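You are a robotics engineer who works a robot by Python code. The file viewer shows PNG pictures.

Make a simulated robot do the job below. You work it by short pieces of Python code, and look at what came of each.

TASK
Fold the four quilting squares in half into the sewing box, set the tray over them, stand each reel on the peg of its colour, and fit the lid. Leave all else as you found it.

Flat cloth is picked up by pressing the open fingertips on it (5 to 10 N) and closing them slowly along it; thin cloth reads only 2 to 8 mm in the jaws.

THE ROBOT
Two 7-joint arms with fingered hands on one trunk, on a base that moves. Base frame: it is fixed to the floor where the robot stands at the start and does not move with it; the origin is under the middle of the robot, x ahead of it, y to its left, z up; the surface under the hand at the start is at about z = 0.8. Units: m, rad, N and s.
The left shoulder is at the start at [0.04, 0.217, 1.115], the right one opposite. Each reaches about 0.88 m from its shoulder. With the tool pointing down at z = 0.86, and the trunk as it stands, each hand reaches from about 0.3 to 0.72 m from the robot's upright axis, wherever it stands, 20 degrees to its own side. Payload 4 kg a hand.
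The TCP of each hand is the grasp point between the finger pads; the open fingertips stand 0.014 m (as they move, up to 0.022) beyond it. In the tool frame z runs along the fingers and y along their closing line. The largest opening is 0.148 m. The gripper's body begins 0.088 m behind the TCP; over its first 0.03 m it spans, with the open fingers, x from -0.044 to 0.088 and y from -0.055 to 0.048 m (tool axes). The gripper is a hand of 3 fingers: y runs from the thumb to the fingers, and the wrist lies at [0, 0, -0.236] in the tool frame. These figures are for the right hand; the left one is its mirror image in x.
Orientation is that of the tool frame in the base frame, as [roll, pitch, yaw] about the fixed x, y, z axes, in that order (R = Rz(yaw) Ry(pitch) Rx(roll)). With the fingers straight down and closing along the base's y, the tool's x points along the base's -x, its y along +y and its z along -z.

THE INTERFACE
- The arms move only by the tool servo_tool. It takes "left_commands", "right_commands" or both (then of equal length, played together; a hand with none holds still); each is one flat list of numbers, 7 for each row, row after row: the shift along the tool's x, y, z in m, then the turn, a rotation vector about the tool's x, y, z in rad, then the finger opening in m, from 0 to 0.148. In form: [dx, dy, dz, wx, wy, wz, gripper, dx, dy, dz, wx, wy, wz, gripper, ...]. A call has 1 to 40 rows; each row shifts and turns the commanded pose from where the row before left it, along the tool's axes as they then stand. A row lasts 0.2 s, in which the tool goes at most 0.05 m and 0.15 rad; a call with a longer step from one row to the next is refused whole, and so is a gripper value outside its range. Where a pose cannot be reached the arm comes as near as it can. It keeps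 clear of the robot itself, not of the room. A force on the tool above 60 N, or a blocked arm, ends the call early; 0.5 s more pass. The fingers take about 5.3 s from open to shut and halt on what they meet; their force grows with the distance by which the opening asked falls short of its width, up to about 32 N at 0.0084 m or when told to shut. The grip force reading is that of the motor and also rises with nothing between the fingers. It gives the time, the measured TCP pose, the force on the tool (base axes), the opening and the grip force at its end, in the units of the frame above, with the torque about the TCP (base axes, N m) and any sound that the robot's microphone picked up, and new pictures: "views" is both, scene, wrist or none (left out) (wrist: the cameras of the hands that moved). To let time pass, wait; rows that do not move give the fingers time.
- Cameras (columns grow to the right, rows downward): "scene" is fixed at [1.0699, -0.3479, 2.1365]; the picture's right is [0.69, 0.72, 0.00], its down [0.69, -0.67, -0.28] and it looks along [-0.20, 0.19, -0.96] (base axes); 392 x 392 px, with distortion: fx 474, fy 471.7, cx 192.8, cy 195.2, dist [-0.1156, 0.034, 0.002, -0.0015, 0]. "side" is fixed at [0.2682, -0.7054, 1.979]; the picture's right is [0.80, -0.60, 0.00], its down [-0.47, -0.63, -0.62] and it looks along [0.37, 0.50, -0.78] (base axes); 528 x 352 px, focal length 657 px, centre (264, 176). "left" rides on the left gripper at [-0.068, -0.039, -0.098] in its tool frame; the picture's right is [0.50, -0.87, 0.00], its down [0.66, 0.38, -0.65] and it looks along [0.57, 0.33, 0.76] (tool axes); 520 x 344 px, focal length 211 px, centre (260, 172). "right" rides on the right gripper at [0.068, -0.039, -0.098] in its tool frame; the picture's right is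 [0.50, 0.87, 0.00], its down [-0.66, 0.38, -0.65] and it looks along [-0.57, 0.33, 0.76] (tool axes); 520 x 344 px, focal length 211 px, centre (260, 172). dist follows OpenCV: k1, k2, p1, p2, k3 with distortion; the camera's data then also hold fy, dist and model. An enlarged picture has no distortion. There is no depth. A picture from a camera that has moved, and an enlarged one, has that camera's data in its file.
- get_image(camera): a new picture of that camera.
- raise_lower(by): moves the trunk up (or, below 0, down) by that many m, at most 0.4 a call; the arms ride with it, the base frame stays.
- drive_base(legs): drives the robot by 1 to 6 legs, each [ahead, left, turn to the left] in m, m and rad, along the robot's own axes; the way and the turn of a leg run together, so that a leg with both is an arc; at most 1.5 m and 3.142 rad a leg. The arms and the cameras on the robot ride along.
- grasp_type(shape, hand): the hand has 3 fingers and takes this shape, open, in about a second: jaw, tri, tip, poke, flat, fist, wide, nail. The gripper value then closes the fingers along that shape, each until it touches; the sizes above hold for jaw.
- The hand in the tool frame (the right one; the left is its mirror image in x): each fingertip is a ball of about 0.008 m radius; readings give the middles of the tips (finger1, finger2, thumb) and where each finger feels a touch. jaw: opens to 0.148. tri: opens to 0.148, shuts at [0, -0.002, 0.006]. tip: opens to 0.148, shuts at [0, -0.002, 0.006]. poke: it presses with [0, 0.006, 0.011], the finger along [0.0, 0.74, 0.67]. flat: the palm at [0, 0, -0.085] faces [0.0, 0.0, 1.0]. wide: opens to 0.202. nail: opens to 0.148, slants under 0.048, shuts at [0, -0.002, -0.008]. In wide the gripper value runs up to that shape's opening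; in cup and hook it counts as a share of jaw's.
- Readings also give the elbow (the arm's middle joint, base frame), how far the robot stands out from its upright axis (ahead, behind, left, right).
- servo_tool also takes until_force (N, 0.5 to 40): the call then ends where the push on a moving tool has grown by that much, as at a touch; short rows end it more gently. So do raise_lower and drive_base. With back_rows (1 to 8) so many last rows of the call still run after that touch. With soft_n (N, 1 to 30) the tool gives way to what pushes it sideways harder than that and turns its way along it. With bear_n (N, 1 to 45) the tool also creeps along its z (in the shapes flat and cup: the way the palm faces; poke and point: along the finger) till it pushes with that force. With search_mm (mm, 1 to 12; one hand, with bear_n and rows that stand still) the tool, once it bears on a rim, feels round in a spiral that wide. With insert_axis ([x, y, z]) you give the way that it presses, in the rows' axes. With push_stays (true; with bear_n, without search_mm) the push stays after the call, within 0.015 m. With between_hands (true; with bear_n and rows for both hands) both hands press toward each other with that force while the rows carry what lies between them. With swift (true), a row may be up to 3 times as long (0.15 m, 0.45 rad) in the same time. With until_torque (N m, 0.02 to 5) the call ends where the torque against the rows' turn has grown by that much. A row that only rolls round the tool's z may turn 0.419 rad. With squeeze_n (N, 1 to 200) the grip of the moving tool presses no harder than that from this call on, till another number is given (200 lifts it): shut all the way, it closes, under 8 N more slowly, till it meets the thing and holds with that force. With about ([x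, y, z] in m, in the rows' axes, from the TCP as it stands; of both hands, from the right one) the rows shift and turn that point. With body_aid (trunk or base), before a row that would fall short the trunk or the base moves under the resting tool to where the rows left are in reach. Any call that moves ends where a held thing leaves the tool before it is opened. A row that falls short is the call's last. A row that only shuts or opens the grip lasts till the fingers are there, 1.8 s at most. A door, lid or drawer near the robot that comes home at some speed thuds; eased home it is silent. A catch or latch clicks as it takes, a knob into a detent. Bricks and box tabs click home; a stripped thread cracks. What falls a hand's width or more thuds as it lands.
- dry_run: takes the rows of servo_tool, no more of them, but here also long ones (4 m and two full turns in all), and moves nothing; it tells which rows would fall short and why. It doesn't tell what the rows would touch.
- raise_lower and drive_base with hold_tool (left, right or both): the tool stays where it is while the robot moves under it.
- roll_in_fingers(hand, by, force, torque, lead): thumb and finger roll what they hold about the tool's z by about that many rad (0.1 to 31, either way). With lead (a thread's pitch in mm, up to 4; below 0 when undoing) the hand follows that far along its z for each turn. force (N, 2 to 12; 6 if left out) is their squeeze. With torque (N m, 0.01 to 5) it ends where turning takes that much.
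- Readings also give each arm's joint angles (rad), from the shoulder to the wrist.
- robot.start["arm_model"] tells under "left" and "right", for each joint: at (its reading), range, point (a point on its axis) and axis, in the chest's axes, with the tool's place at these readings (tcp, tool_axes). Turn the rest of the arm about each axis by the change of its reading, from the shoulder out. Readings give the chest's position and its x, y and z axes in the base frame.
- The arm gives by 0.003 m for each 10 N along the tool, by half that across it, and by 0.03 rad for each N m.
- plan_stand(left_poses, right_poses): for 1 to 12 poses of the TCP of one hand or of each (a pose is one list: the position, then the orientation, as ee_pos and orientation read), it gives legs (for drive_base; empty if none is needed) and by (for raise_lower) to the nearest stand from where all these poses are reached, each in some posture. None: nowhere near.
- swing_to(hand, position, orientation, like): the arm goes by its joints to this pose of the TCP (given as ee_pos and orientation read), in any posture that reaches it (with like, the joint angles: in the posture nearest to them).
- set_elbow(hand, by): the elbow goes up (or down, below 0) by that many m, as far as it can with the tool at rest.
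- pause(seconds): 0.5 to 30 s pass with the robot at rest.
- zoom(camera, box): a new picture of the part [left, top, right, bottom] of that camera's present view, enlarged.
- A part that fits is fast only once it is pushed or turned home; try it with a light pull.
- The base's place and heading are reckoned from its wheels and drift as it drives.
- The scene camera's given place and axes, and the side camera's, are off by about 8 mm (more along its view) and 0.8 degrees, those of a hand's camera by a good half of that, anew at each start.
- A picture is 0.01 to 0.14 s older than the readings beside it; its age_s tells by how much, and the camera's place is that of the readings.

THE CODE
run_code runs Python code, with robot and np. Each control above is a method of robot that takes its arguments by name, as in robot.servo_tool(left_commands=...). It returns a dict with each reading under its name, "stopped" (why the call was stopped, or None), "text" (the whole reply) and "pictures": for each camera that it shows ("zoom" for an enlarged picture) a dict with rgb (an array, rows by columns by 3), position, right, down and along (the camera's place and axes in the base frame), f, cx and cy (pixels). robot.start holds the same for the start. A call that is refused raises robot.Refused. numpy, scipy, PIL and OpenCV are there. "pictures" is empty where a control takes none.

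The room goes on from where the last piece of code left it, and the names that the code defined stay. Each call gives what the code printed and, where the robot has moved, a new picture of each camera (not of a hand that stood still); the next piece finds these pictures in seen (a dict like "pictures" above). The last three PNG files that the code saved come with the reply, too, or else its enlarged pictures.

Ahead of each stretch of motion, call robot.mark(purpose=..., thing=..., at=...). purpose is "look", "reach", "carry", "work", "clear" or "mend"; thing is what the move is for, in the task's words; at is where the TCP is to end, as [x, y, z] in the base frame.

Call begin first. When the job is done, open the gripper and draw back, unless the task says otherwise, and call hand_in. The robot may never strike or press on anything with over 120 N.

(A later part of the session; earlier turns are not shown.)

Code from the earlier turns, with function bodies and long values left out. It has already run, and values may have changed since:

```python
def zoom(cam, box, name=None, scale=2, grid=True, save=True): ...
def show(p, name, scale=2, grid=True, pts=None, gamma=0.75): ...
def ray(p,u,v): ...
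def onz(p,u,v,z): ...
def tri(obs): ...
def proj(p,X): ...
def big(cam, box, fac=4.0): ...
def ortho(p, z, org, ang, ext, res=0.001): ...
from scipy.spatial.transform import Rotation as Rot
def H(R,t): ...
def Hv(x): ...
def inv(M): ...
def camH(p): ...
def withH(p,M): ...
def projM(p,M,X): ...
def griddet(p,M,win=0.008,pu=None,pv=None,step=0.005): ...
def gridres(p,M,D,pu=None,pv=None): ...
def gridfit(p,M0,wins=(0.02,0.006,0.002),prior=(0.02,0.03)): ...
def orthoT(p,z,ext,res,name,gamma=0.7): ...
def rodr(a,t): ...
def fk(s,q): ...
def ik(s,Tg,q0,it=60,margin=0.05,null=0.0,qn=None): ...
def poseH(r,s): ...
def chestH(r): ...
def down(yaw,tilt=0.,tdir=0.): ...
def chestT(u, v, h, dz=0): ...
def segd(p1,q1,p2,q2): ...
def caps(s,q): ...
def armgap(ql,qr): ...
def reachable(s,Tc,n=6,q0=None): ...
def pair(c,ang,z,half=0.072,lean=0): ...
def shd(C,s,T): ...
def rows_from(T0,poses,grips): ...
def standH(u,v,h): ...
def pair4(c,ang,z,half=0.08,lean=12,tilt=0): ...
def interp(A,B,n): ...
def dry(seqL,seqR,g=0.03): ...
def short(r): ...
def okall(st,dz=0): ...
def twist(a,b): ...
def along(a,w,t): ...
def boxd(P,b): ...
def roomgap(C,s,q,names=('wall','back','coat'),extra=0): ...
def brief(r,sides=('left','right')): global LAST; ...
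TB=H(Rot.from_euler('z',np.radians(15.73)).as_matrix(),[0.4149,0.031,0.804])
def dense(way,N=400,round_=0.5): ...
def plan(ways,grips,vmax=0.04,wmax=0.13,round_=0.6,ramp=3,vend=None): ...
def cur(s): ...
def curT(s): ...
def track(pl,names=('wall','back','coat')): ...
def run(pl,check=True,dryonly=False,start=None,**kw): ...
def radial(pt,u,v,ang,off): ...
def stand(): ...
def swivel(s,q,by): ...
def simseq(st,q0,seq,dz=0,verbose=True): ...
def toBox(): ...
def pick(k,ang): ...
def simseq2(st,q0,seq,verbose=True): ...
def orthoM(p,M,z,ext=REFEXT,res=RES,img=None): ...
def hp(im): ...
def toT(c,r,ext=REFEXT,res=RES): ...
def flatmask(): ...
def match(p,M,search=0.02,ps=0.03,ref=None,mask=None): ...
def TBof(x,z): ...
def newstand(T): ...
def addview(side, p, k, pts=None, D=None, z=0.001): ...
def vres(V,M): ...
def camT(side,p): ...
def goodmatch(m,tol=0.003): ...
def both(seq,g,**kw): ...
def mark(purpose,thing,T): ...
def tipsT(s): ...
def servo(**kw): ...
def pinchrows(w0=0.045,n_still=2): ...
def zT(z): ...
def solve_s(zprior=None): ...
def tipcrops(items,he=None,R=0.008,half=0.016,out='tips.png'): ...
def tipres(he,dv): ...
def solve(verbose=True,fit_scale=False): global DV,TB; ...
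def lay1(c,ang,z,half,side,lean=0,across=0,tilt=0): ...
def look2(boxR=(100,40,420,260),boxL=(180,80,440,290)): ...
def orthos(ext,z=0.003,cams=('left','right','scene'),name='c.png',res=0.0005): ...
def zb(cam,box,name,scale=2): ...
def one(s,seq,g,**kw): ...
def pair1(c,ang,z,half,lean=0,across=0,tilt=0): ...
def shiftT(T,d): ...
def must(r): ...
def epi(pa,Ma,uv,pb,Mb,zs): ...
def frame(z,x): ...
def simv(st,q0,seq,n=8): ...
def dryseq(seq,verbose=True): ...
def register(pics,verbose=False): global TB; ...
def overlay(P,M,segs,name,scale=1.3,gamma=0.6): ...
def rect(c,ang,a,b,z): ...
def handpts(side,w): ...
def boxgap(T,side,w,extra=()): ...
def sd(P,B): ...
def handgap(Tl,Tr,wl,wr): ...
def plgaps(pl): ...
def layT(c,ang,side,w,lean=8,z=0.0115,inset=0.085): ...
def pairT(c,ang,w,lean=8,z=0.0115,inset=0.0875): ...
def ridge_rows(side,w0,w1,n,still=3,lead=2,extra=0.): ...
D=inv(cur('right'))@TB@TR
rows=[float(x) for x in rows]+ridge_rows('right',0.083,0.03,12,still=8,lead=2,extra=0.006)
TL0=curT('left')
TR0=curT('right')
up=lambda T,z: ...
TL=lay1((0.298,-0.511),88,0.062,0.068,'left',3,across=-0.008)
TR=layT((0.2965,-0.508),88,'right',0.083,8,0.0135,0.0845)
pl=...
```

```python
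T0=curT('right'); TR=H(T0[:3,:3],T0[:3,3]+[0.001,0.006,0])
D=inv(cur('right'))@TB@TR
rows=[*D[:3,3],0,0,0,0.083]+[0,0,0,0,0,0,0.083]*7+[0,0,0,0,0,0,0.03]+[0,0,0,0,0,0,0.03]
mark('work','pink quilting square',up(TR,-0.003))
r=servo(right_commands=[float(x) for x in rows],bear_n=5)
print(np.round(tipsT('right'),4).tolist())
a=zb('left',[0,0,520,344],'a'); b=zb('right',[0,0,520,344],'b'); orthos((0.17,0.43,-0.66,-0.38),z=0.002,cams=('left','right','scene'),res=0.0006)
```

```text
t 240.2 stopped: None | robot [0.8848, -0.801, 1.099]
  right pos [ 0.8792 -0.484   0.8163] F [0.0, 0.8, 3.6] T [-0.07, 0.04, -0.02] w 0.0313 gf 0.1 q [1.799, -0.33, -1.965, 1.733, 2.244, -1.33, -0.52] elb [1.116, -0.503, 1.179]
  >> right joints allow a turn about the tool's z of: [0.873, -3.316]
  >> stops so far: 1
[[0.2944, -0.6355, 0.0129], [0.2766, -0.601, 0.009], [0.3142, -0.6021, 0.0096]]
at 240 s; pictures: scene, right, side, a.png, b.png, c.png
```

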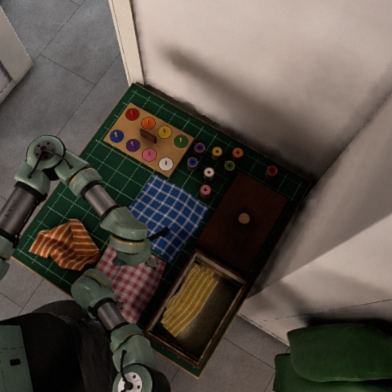

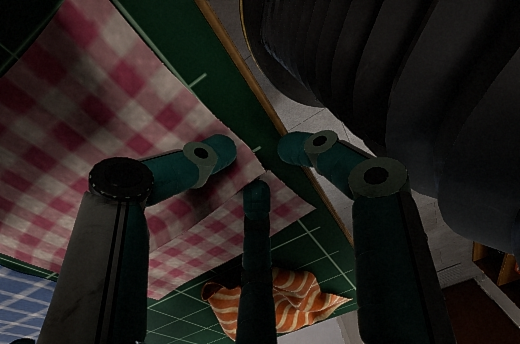

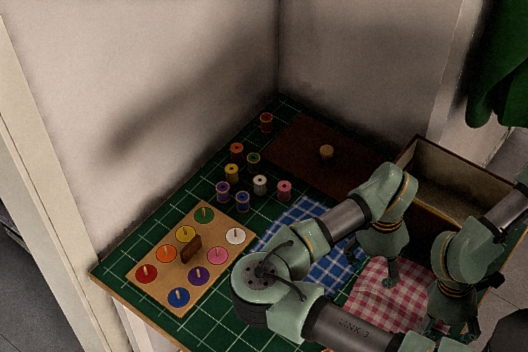

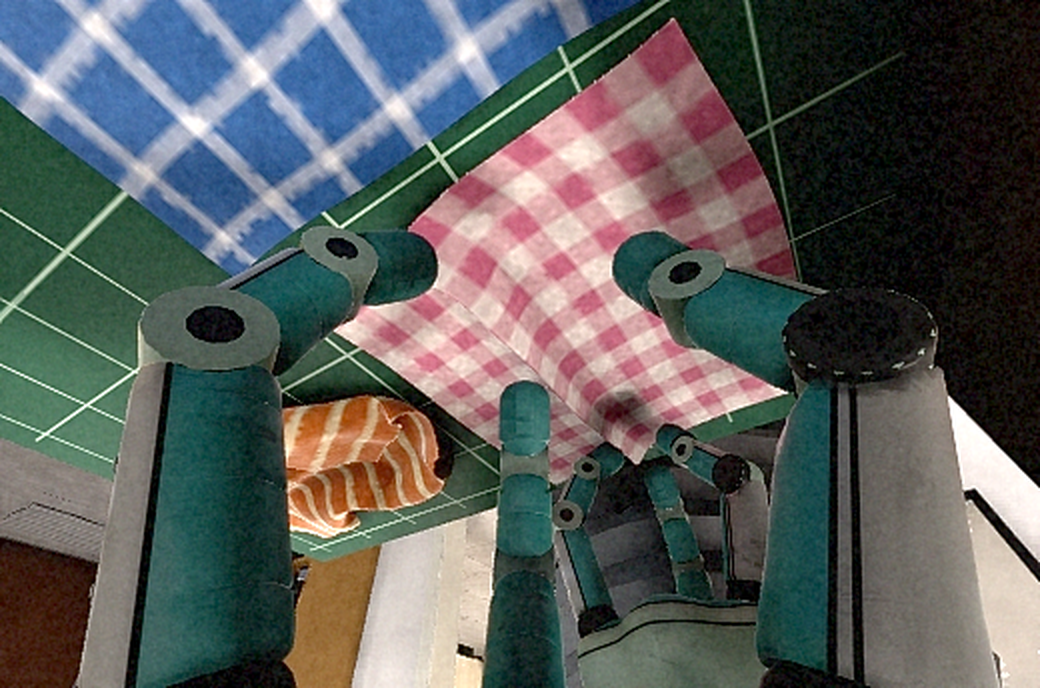

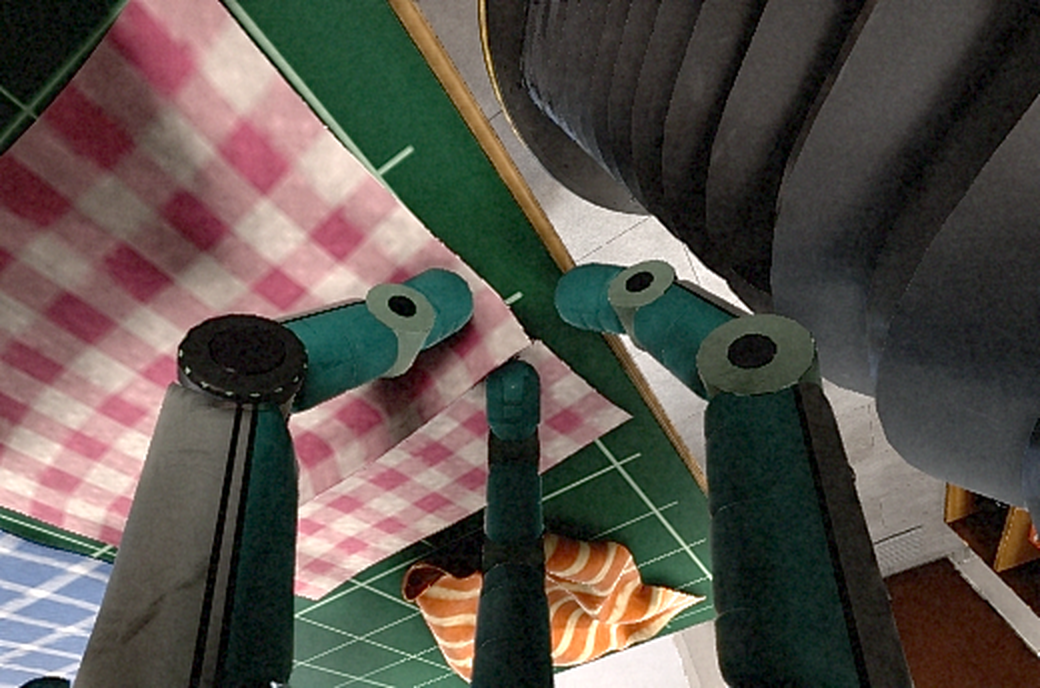

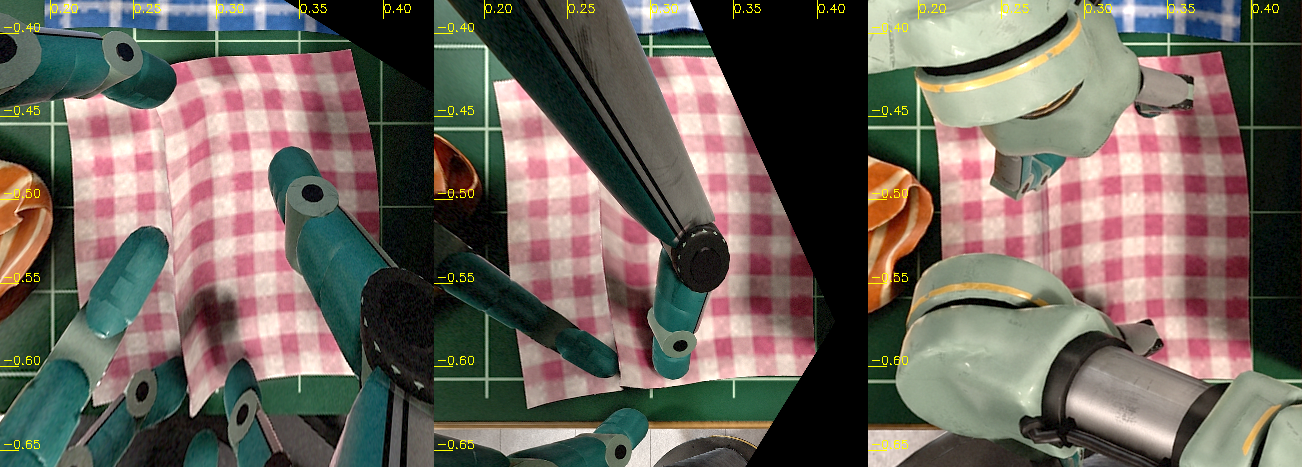

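```python
T0=curT('right')
TR=lay1((0.289,-0.577),94,0.0205,0,'right',0,tilt=-2)
way=[up(T0,0.022),H(interp(T0,TR,4)[2][:3,:3],[0.291,-0.585,0.047]),up(TR,0.014),TR]
pl=one('right',way,[0.032,0.042,0.06,0.068,0.068],vmax=0.012,wmax=0.11,ramp=2)
print([handgap(cur('left'),b,0.055,d) for b,d in zip(*pl['right'])]); print(track(pl,('box','coat')))
mark('reach','pink quilting square',TR)
r=must(run(pl))
print(np.round(tipsT('right'),4).tolist())
a=zb('left',[160,100,420,290],'a'); b=zb('right',[0,0,520,344],'b')
```

```text
[0.0506, 0.0518, 0.0514, 0.0489, 0.0397, 0.0322, 0.0325, 0.034]
{'right': (array([ 1.87, -0.35, -2.02,  1.71,  2.14, -1.14, -0.17]), array([ 0.506, -0.695,  0.4  ]), {'box': 0.064, 'coat': 0.181})}
8 rows
t 242.3 stopped: None | robot [0.8848, -0.801, 1.099]
  right pos [ 0.8642 -0.4519  0.8196] F [0.0, 0.0, 0.5] T [0.0, -0.01, 0.02] w 0.0674 gf 0.0 q [1.81, -0.33, -1.962, 1.724, 2.098, -1.237, -0.087] elb [1.116, -0.5029, 1.184]
  >> right joints allow a turn about the tool's z of: [0.873, -3.665]
  >> stops so far: 1
[[0.2706, -0.6142, 0.0143], [0.2649, -0.5433, 0.0149], [0.3304, -0.5745, 0.0115]]
at 242 s; pictures: scene, right, side, a.png, b.png
```

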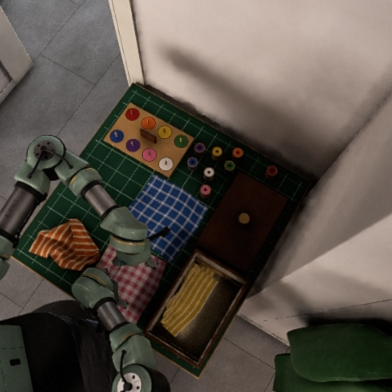

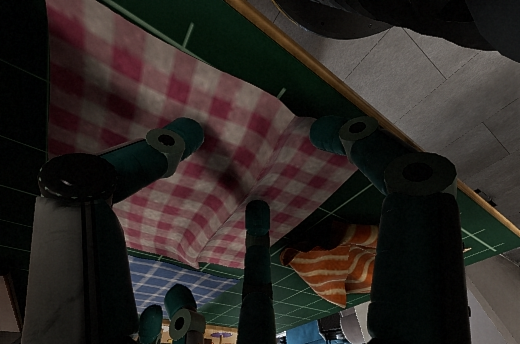

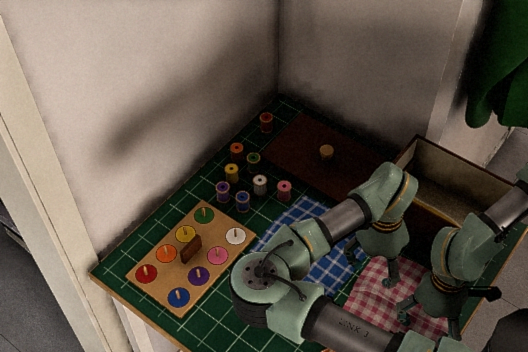

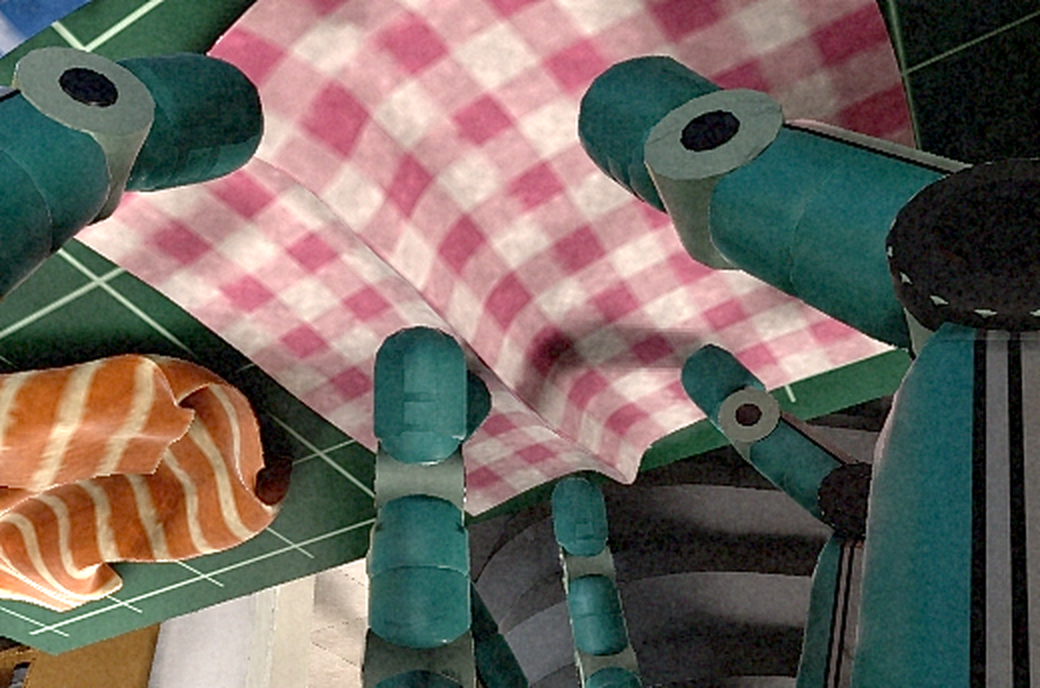

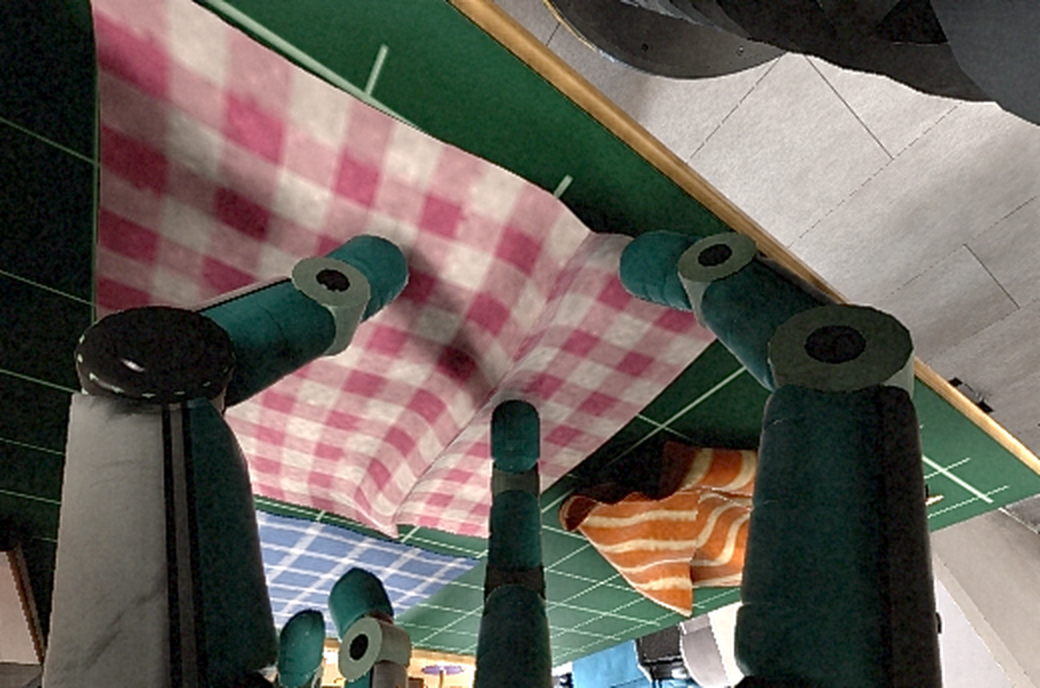

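```python
mark('work','pink quilting square',up(TR,-0.003))
rows=[0,0,0,0,0,0,0.068]*5+[0,0,0,0,0,0,0.024]
r=servo(right_commands=[float(x) for x in rows],bear_n=3.5)
print(np.round(tipsT('right'),4).tolist())
a=zb('left',[160,100,420,290],'a'); b=zb('right',[0,0,520,344],'b'); orthos((0.17,0.43,-0.66,-0.38),z=0.002,cams=('left','right','scene'),res=0.0006)
```

```text
t 245.5 stopped: None | robot [0.8848, -0.801, 1.099]
  right pos [ 0.8646 -0.4516  0.8148] F [-0.4, 0.5, 0.9] T [-0.12, -0.03, 0.01] w 0.0084 gf 1.5 q [1.799, -0.332, -1.969, 1.721, 2.087, -1.234, -0.087] elb [1.116, -0.503, 1.18]
  >> right joints allow a turn about the tool's z of: [0.873, -3.665]
  >> stops so far: 1
[[0.2856, -0.5848, 0.0102], [0.2843, -0.5678, 0.0106], [0.2986, -0.5761, 0.0089]]
at 246 s; pictures: scene, right, side, a.png, b.png, c.png
```

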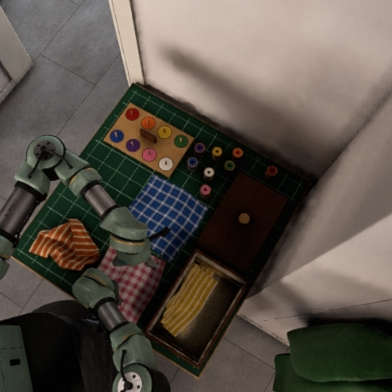

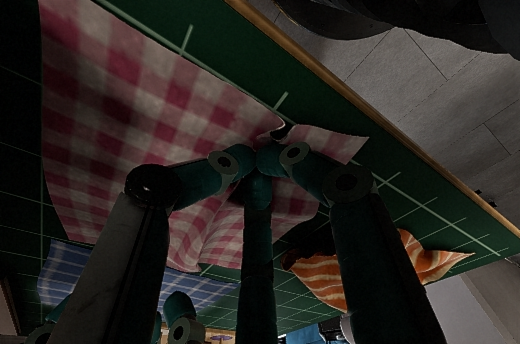

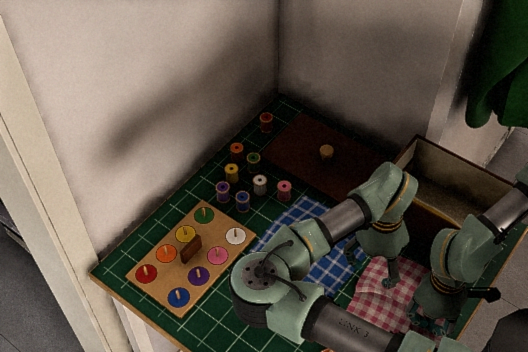

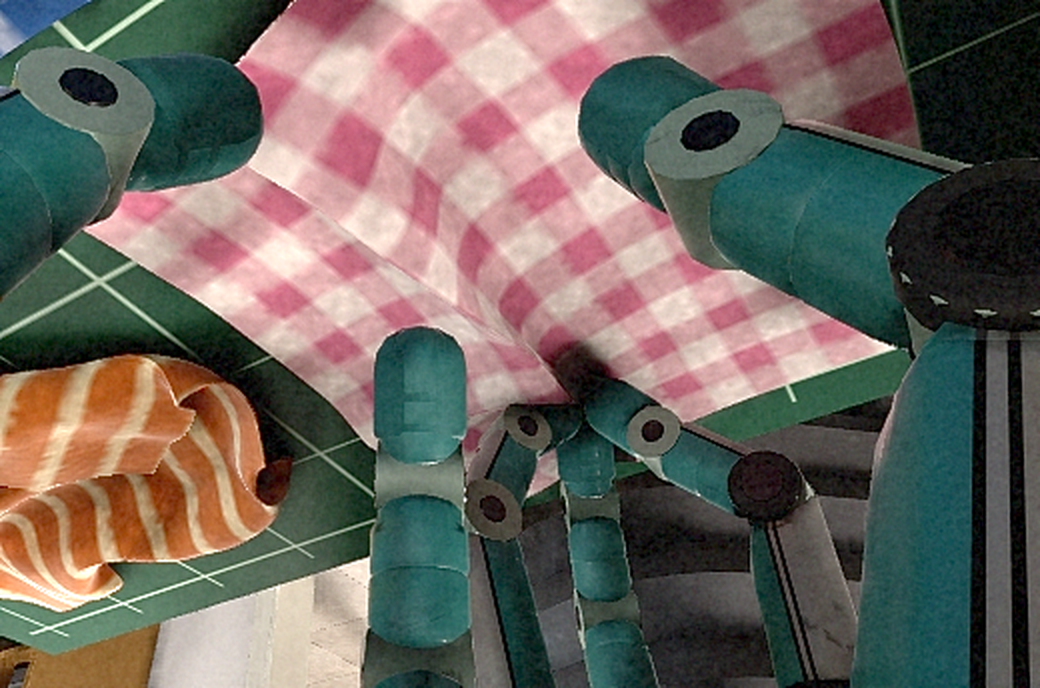

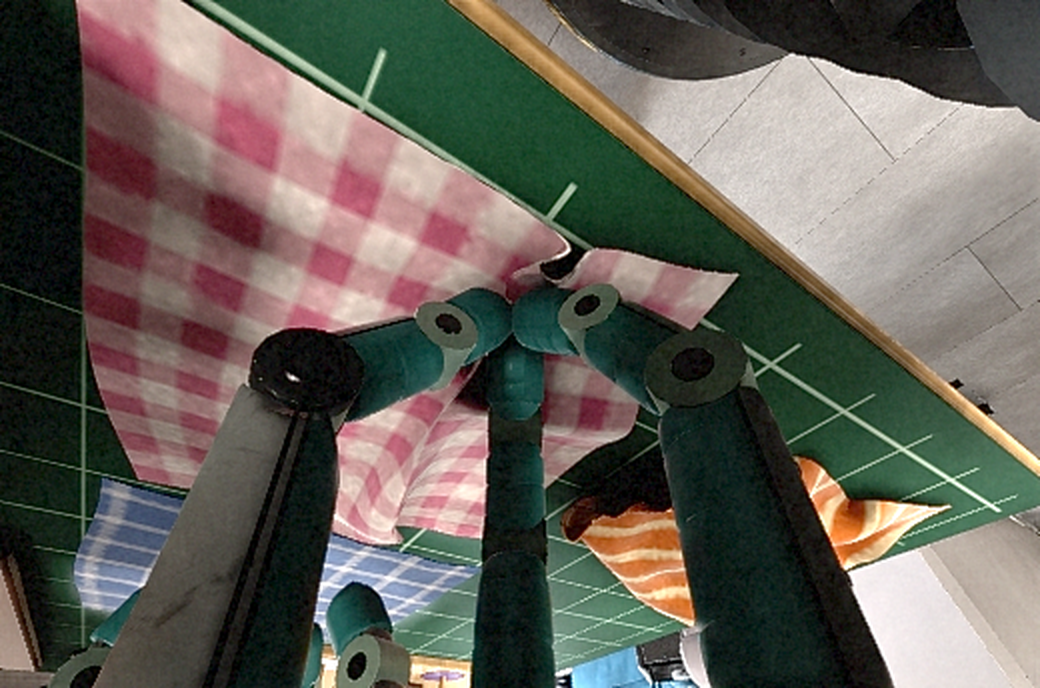

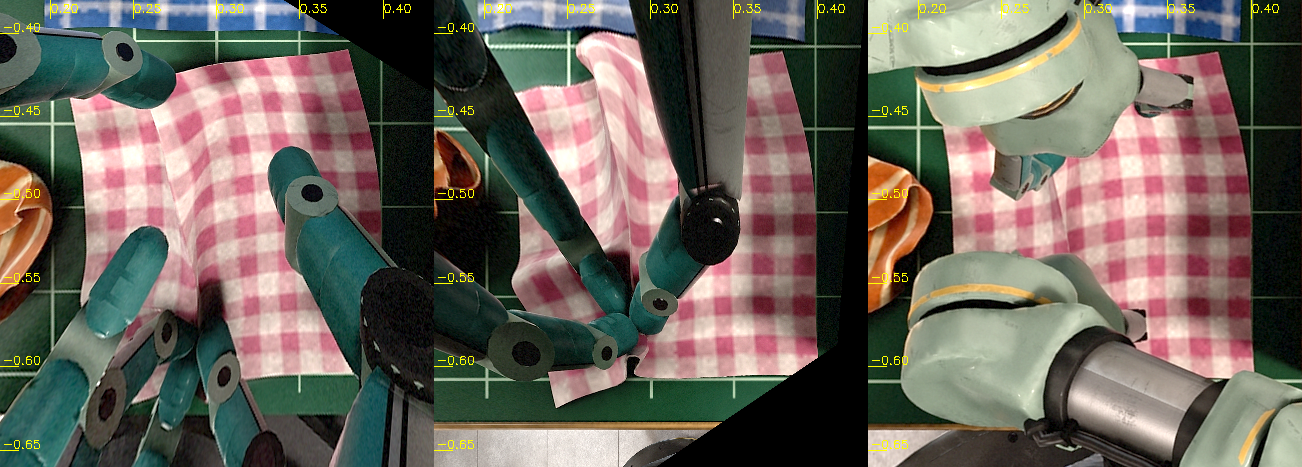

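```python
T1=lay1((0.290,-0.577),94,0.0180,0,'right',0,tilt=3)
mark('mend','pink quilting square',T1)
Ps=[TB@T1]*2
rows=rows_from(cur('right'),Ps,[0.012,0.07])
r=servo(right_commands=rows)
print(np.round(tipsT('right'),4).tolist())
a=zb('left',[160,100,420,290],'a'); b=zb('right',[0,0,520,344],'b'); orthos((0.17,0.43,-0.66,-0.38),z=0.002,cams=('left','right','scene'),res=0.0006)
```

```text
t 246.7 stopped: None | robot [0.8848, -0.801, 1.099]
  right pos [ 0.865  -0.4515  0.8177] F [0.4, -0.9, -0.3] T [0.16, 0.05, 0.01] w 0.0696 gf 0.0 q [1.799, -0.37, -1.95, 1.707, 2.094, -1.342, -0.005] elb [1.101, -0.502, 1.179]
  >> right joints allow a turn about the tool's z of: [2.967, -3.316]
  >> stops so far: 1
[[0.2719, -0.6156, 0.0108], [0.2663, -0.5417, 0.0107], [0.3332, -0.5744, 0.0137]]
at 247 s; pictures: scene, right, side, a.png, b.png, c.png
```

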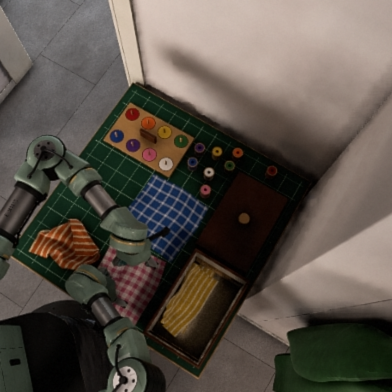

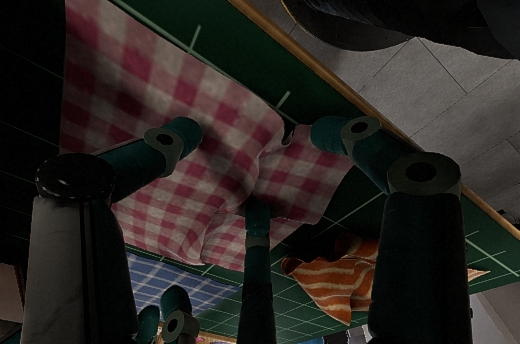

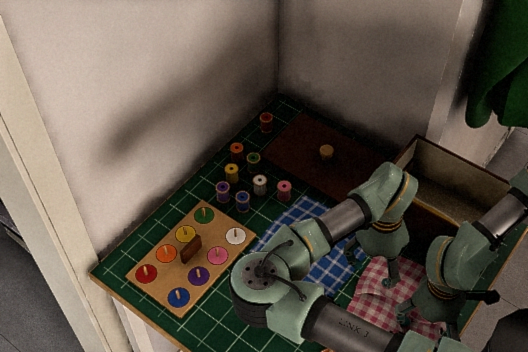

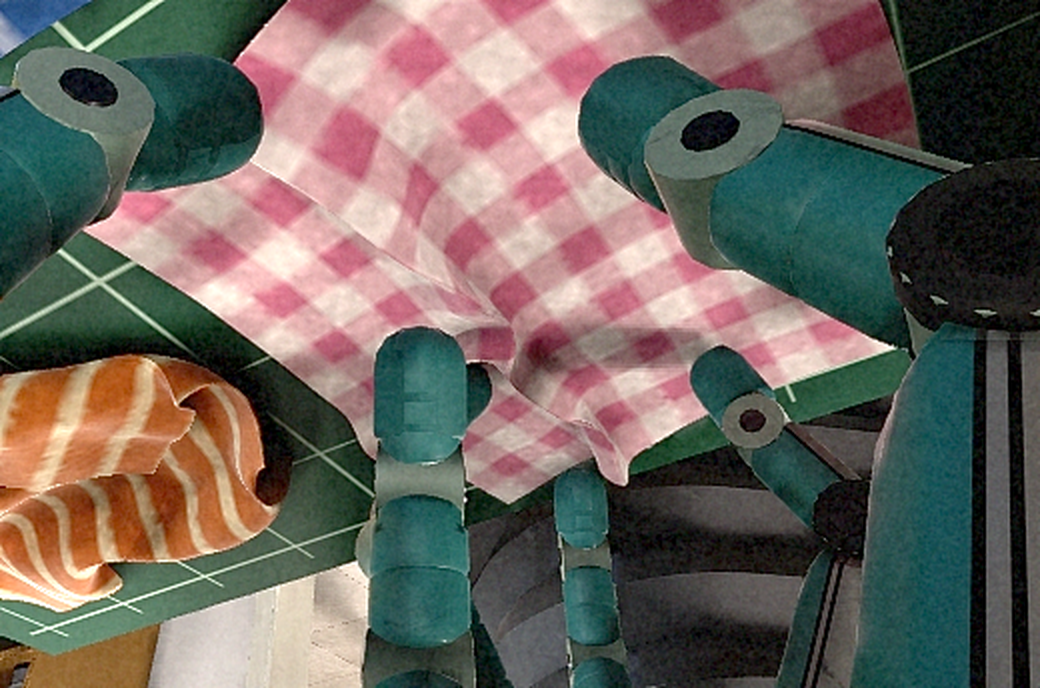

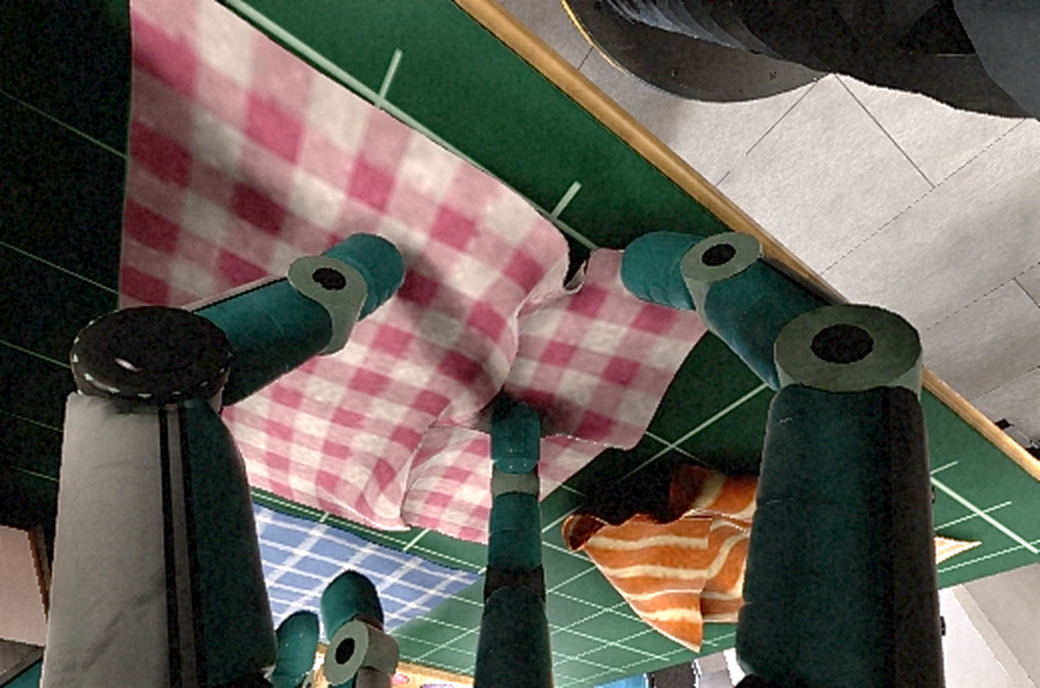

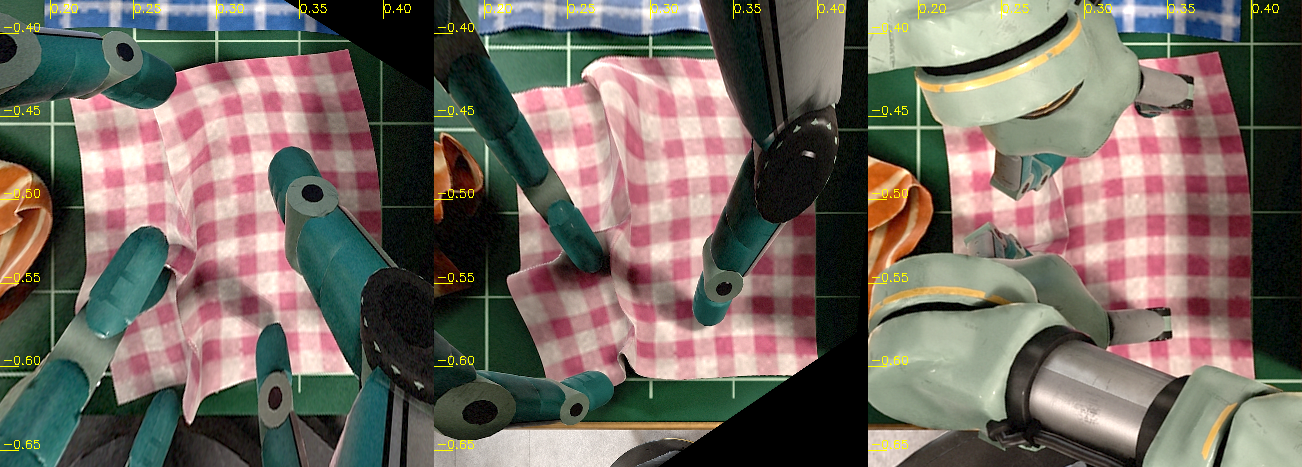

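```python
def tipspose(T,side,w):
    r=w/2+0.008; sg=1 if side=='right' else -1
    return (T@np.array([[sg*0.866*r,r/2,0.006,1],[-sg*0.866*r,r/2,0.006,1],[0,-r,0.006,1]]).T).T[:,:3]
def attip(R,side,w,i,p):
    q=tipspose(H(R,[0,0,0]),side,w)[i]; return H(R,np.array(p)-q)
R=lay1((0,0),94,0,0,'right',2.5,tilt=4)[:3,:3]
A=attip(R,'right',0.07,0,[0.266,-0.606,0.012]); B=up(A,-0.0032); C=H(R,B[:3,3]+[-0.028,-0.003,0])
print(np.round(tipspose(B,'right',0.07),4))
mark('mend','pink quilting square',C)
r=servo(right_commands=rows_from(cur('right'),[TB@A]+[TB@B]*4,[0.07]*5)); print(np.round(tipsT('right'),4).tolist(),r['right_mean force'])
d=inv(B)@C
r=servo(right_commands=[float(x) for x in [*(d[:3,3]/6),0,0,0,0.07]*6]); print(np.round(tipsT('right'),4).tolist())
a=zb('left',[160,100,420,290],'a'); b=zb('right',[0,0,520,344],'b'); orthos((0.17,0.43,-0.66,-0.38),z=0.002,cams=('left','right','scene'),res=0.0006)
```

```text
[[ 0.266  -0.606   0.0088]
 [ 0.2606 -0.5318  0.012 ]
 [ 0.3275 -0.5644  0.0149]]
t 247.8 stopped: None | robot [0.8848, -0.801, 1.099]
  right pos [ 0.8571 -0.4442  0.8186] F [0.7, -0.8, 1.9] T [0.02, 0.11, 0.04] w 0.0698 gf 0.1 q [1.773, -0.38, -1.918, 1.707, 2.033, -1.4, 0.065] elb [1.098, -0.501, 1.17]
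  >> right joints allow a turn about the tool's z of: [2.967, -3.316]
  >> stops so far: 1
[[0.2665, -0.606, 0.0094], [0.2608, -0.5322, 0.0129], [0.3276, -0.5651, 0.0155]] [0.48, -0.83, 0.98]
t 249.6 stopped: None | robot [0.8848, -0.801, 1.099]
  right pos [ 0.8317 -0.4543  0.8187] F [1.3, 0.3, 1.7] T [-0.04, 0.07, 0.06] w 0.0695 gf 0.0 q [1.644, -0.41, -1.81, 1.681, 2.019, -1.616, 0.187] elb [1.088, -0.497, 1.13]
  >> right joints allow a turn about the tool's z of: [2.793, -3.491]
  >> stops so far: 1
[[0.24, -0.6089, 0.0098], [0.2336, -0.535, 0.013], [0.3004, -0.5678, 0.0156]]
at 250 s; pictures: scene, right, side, a.png, b.png, c.png
```

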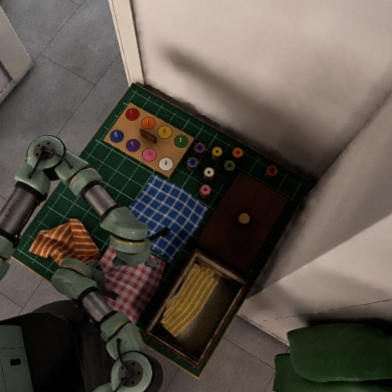

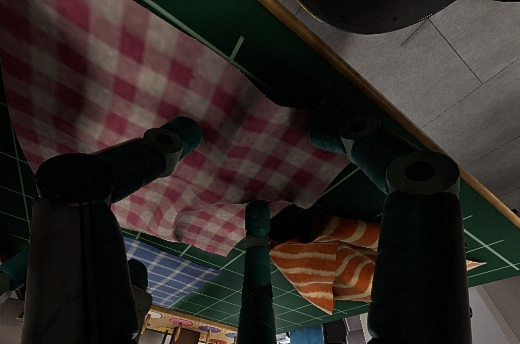

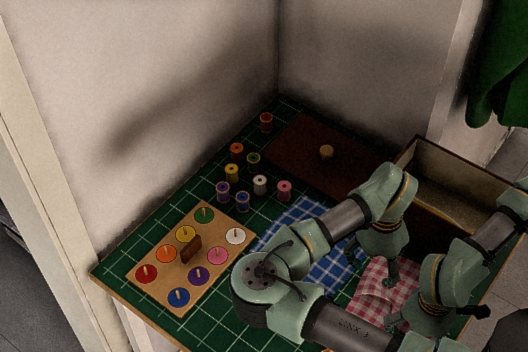

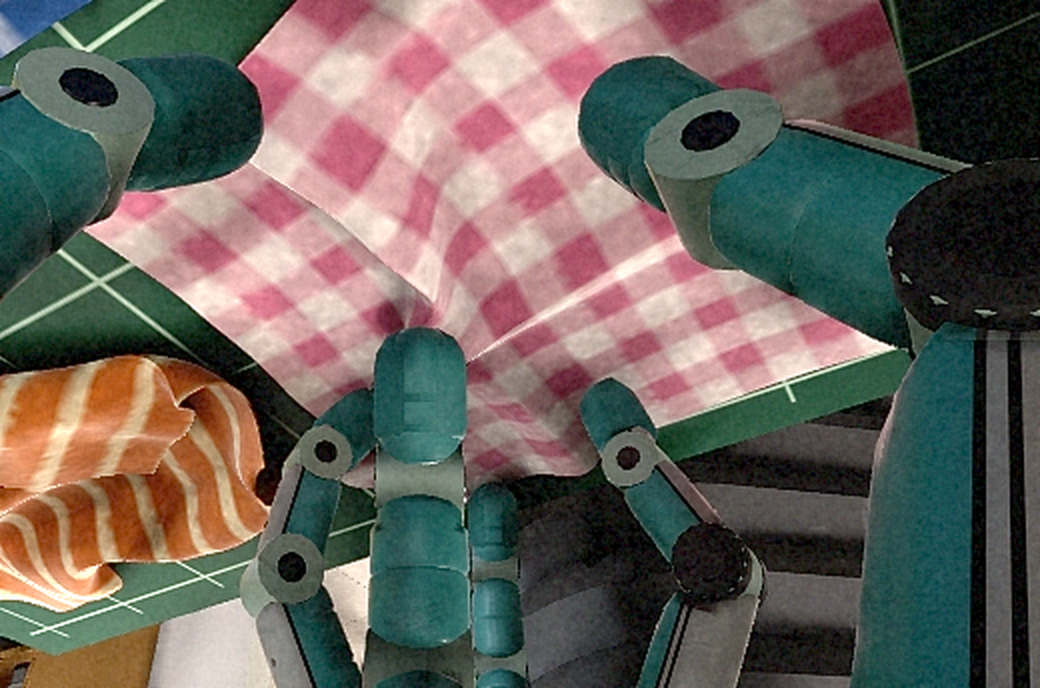

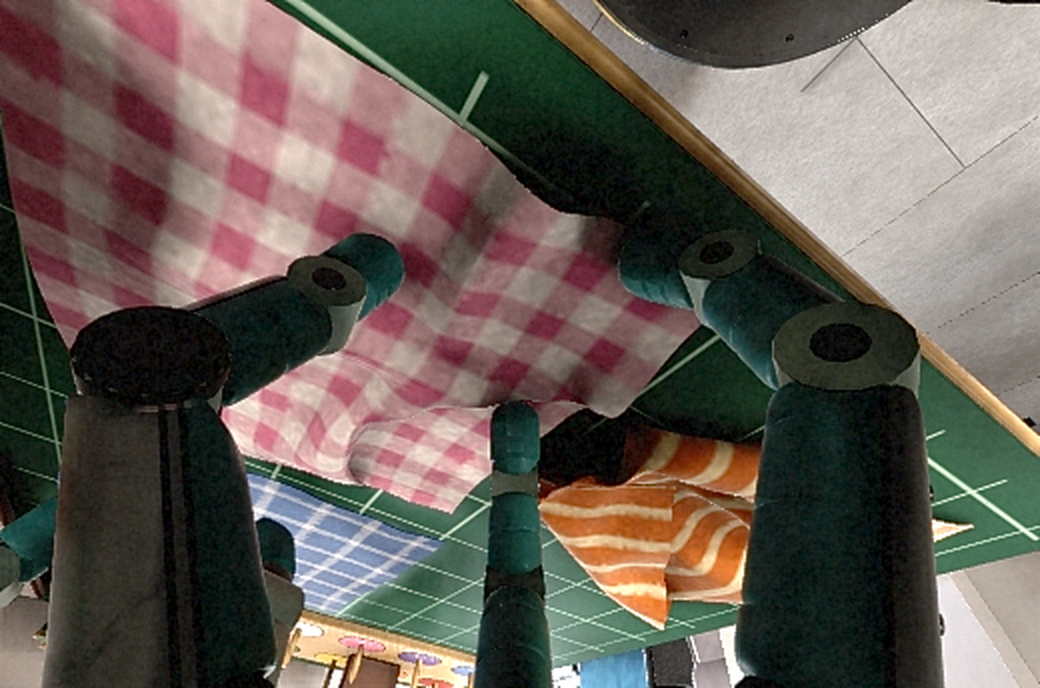

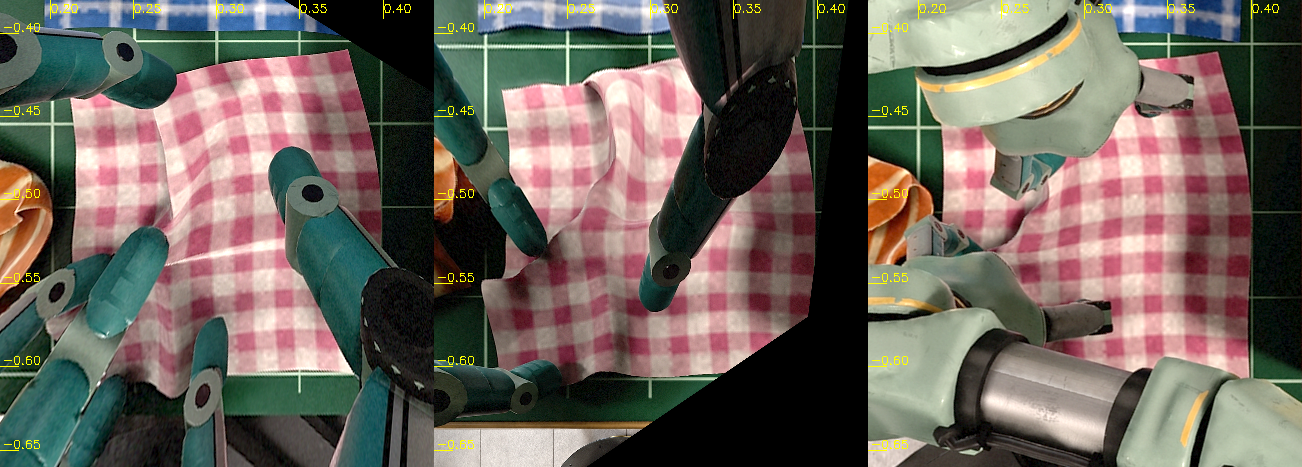

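```python
T0=curT('right')
R=lay1((0,0),91,0,0,'right',0,tilt=-1.7)[:3,:3]
B=attip(R,'right',0.072,2,[0.333,-0.570,0.0087]); print(np.round(tipspose(B,'right',0.072),4))
pl=one('right',[up(T0,0.016),up(B,0.018),B],0.072,vmax=0.012,wmax=0.1,ramp=2,round_=0.9)
pl['right']=(pl['right'][0]+[TB@B]*3,pl['right'][1]+[0.072]*3)
print([handgap(cur('left'),b,0.055,d) for b,d in zip(*pl['right'])])
mark('reach','pink quilting square',B)
r=must(run(pl)); print(np.round(tipsT('right'),4).tolist(),r['right_mean force'])
b=zb('right',[0,0,520,344],'b')
```

```text
[[ 0.2677 -0.6092  0.0107]
 [ 0.2664 -0.5331  0.0107]
 [ 0.333  -0.57    0.0087]]
[0.031, 0.033, 0.0325, 0.0256, 0.0258, 0.0273, 0.0273, 0.0273, 0.0273]
9 rows
t 251.8 stopped: None | robot [0.8848, -0.801, 1.099]
  right pos [ 0.8629 -0.4459  0.8158] F [-1.0, 0.0, 2.7] T [0.03, -0.15, 0.02] w 0.0716 gf 0.0 q [1.593, -0.276, -1.784, 1.696, 2.037, -1.583, 0.094] elb [1.137, -0.499, 1.115]
  >> right joints allow a turn about the tool's z of: [3.142, -3.665]
  >> stops so far: 1
[[0.2676, -0.6098, 0.01], [0.2665, -0.5331, 0.01], [0.3323, -0.5704, 0.0085]] [-0.56, 0.39, 2.49]
at 252 s; pictures: scene, right, side, b.png
```

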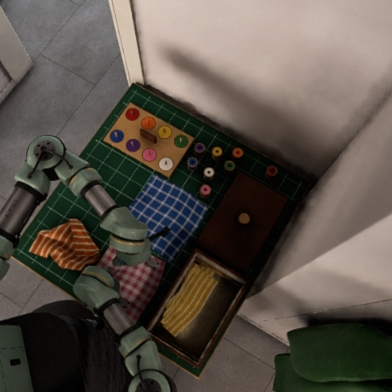

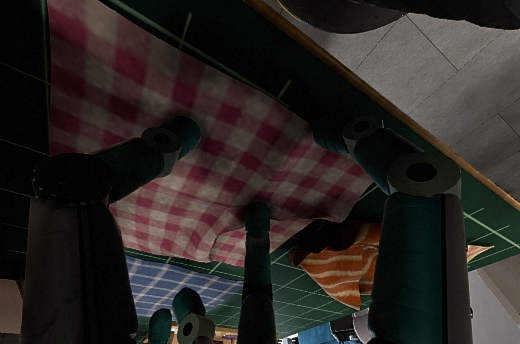

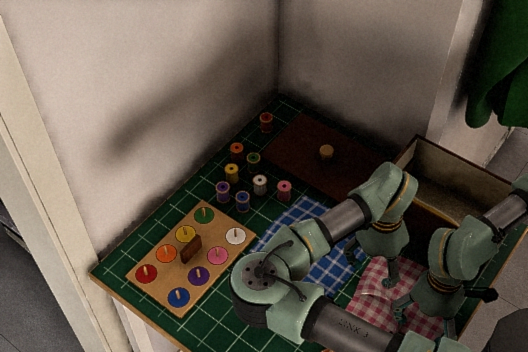

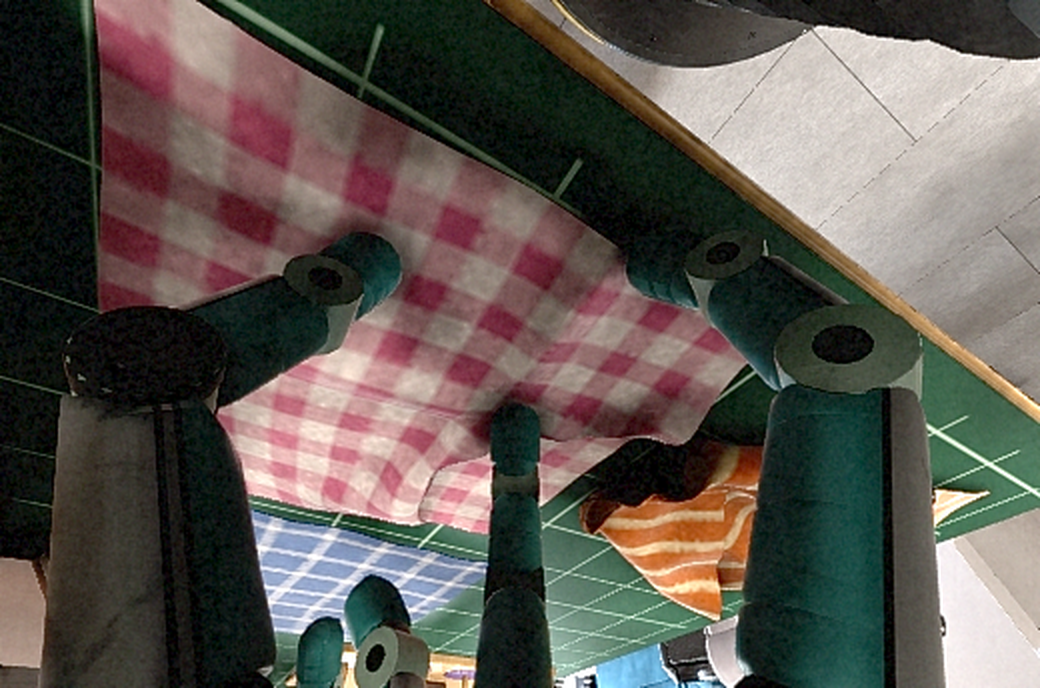

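```python
mark('work','pink quilting square',B)
rows=[0,0,-0.0004,0,0,0,0.072]
for w in np.linspace(0.072,0.04,8)[1:]: rows+=[0,0,0.00007,0,0,0,w]
r=servo(right_commands=[float(x) for x in rows]); print(np.round(tipsT('right'),4).tolist())
a=zb('left',[160,100,420,290],'a'); b=zb('right',[0,0,520,344],'b'); orthos((0.17,0.43,-0.66,-0.38),z=0.002,cams=('left','right','scene'),res=0.0006)
```

```text
t 252.8 stopped: stopped in row 3 (right hand): the held thing left the tool; the commanded pose is now the measured one | robot [0.8848, -0.801, 1.099]
  right pos [ 0.8624 -0.4462  0.8157] F [-1.0, 0.2, 1.7] T [-0.06, -0.09, 0.02] w 0.061 gf 0.1 q [1.592, -0.276, -1.782, 1.696, 2.037, -1.583, 0.094] elb [1.137, -0.499, 1.114]
  >> right joints allow a turn about the tool's z of: [2.269, -3.665]
  >> stops so far: 1
  >> stopped in row 3 (right hand): the held thing left the tool; the commanded pose is now the measured one
[[0.27, -0.6026, 0.01], [0.2686, -0.5391, 0.01], [0.3265, -0.5698, 0.0093]]
at 253 s; pictures: scene, right, side, a.png, b.png, c.png
```

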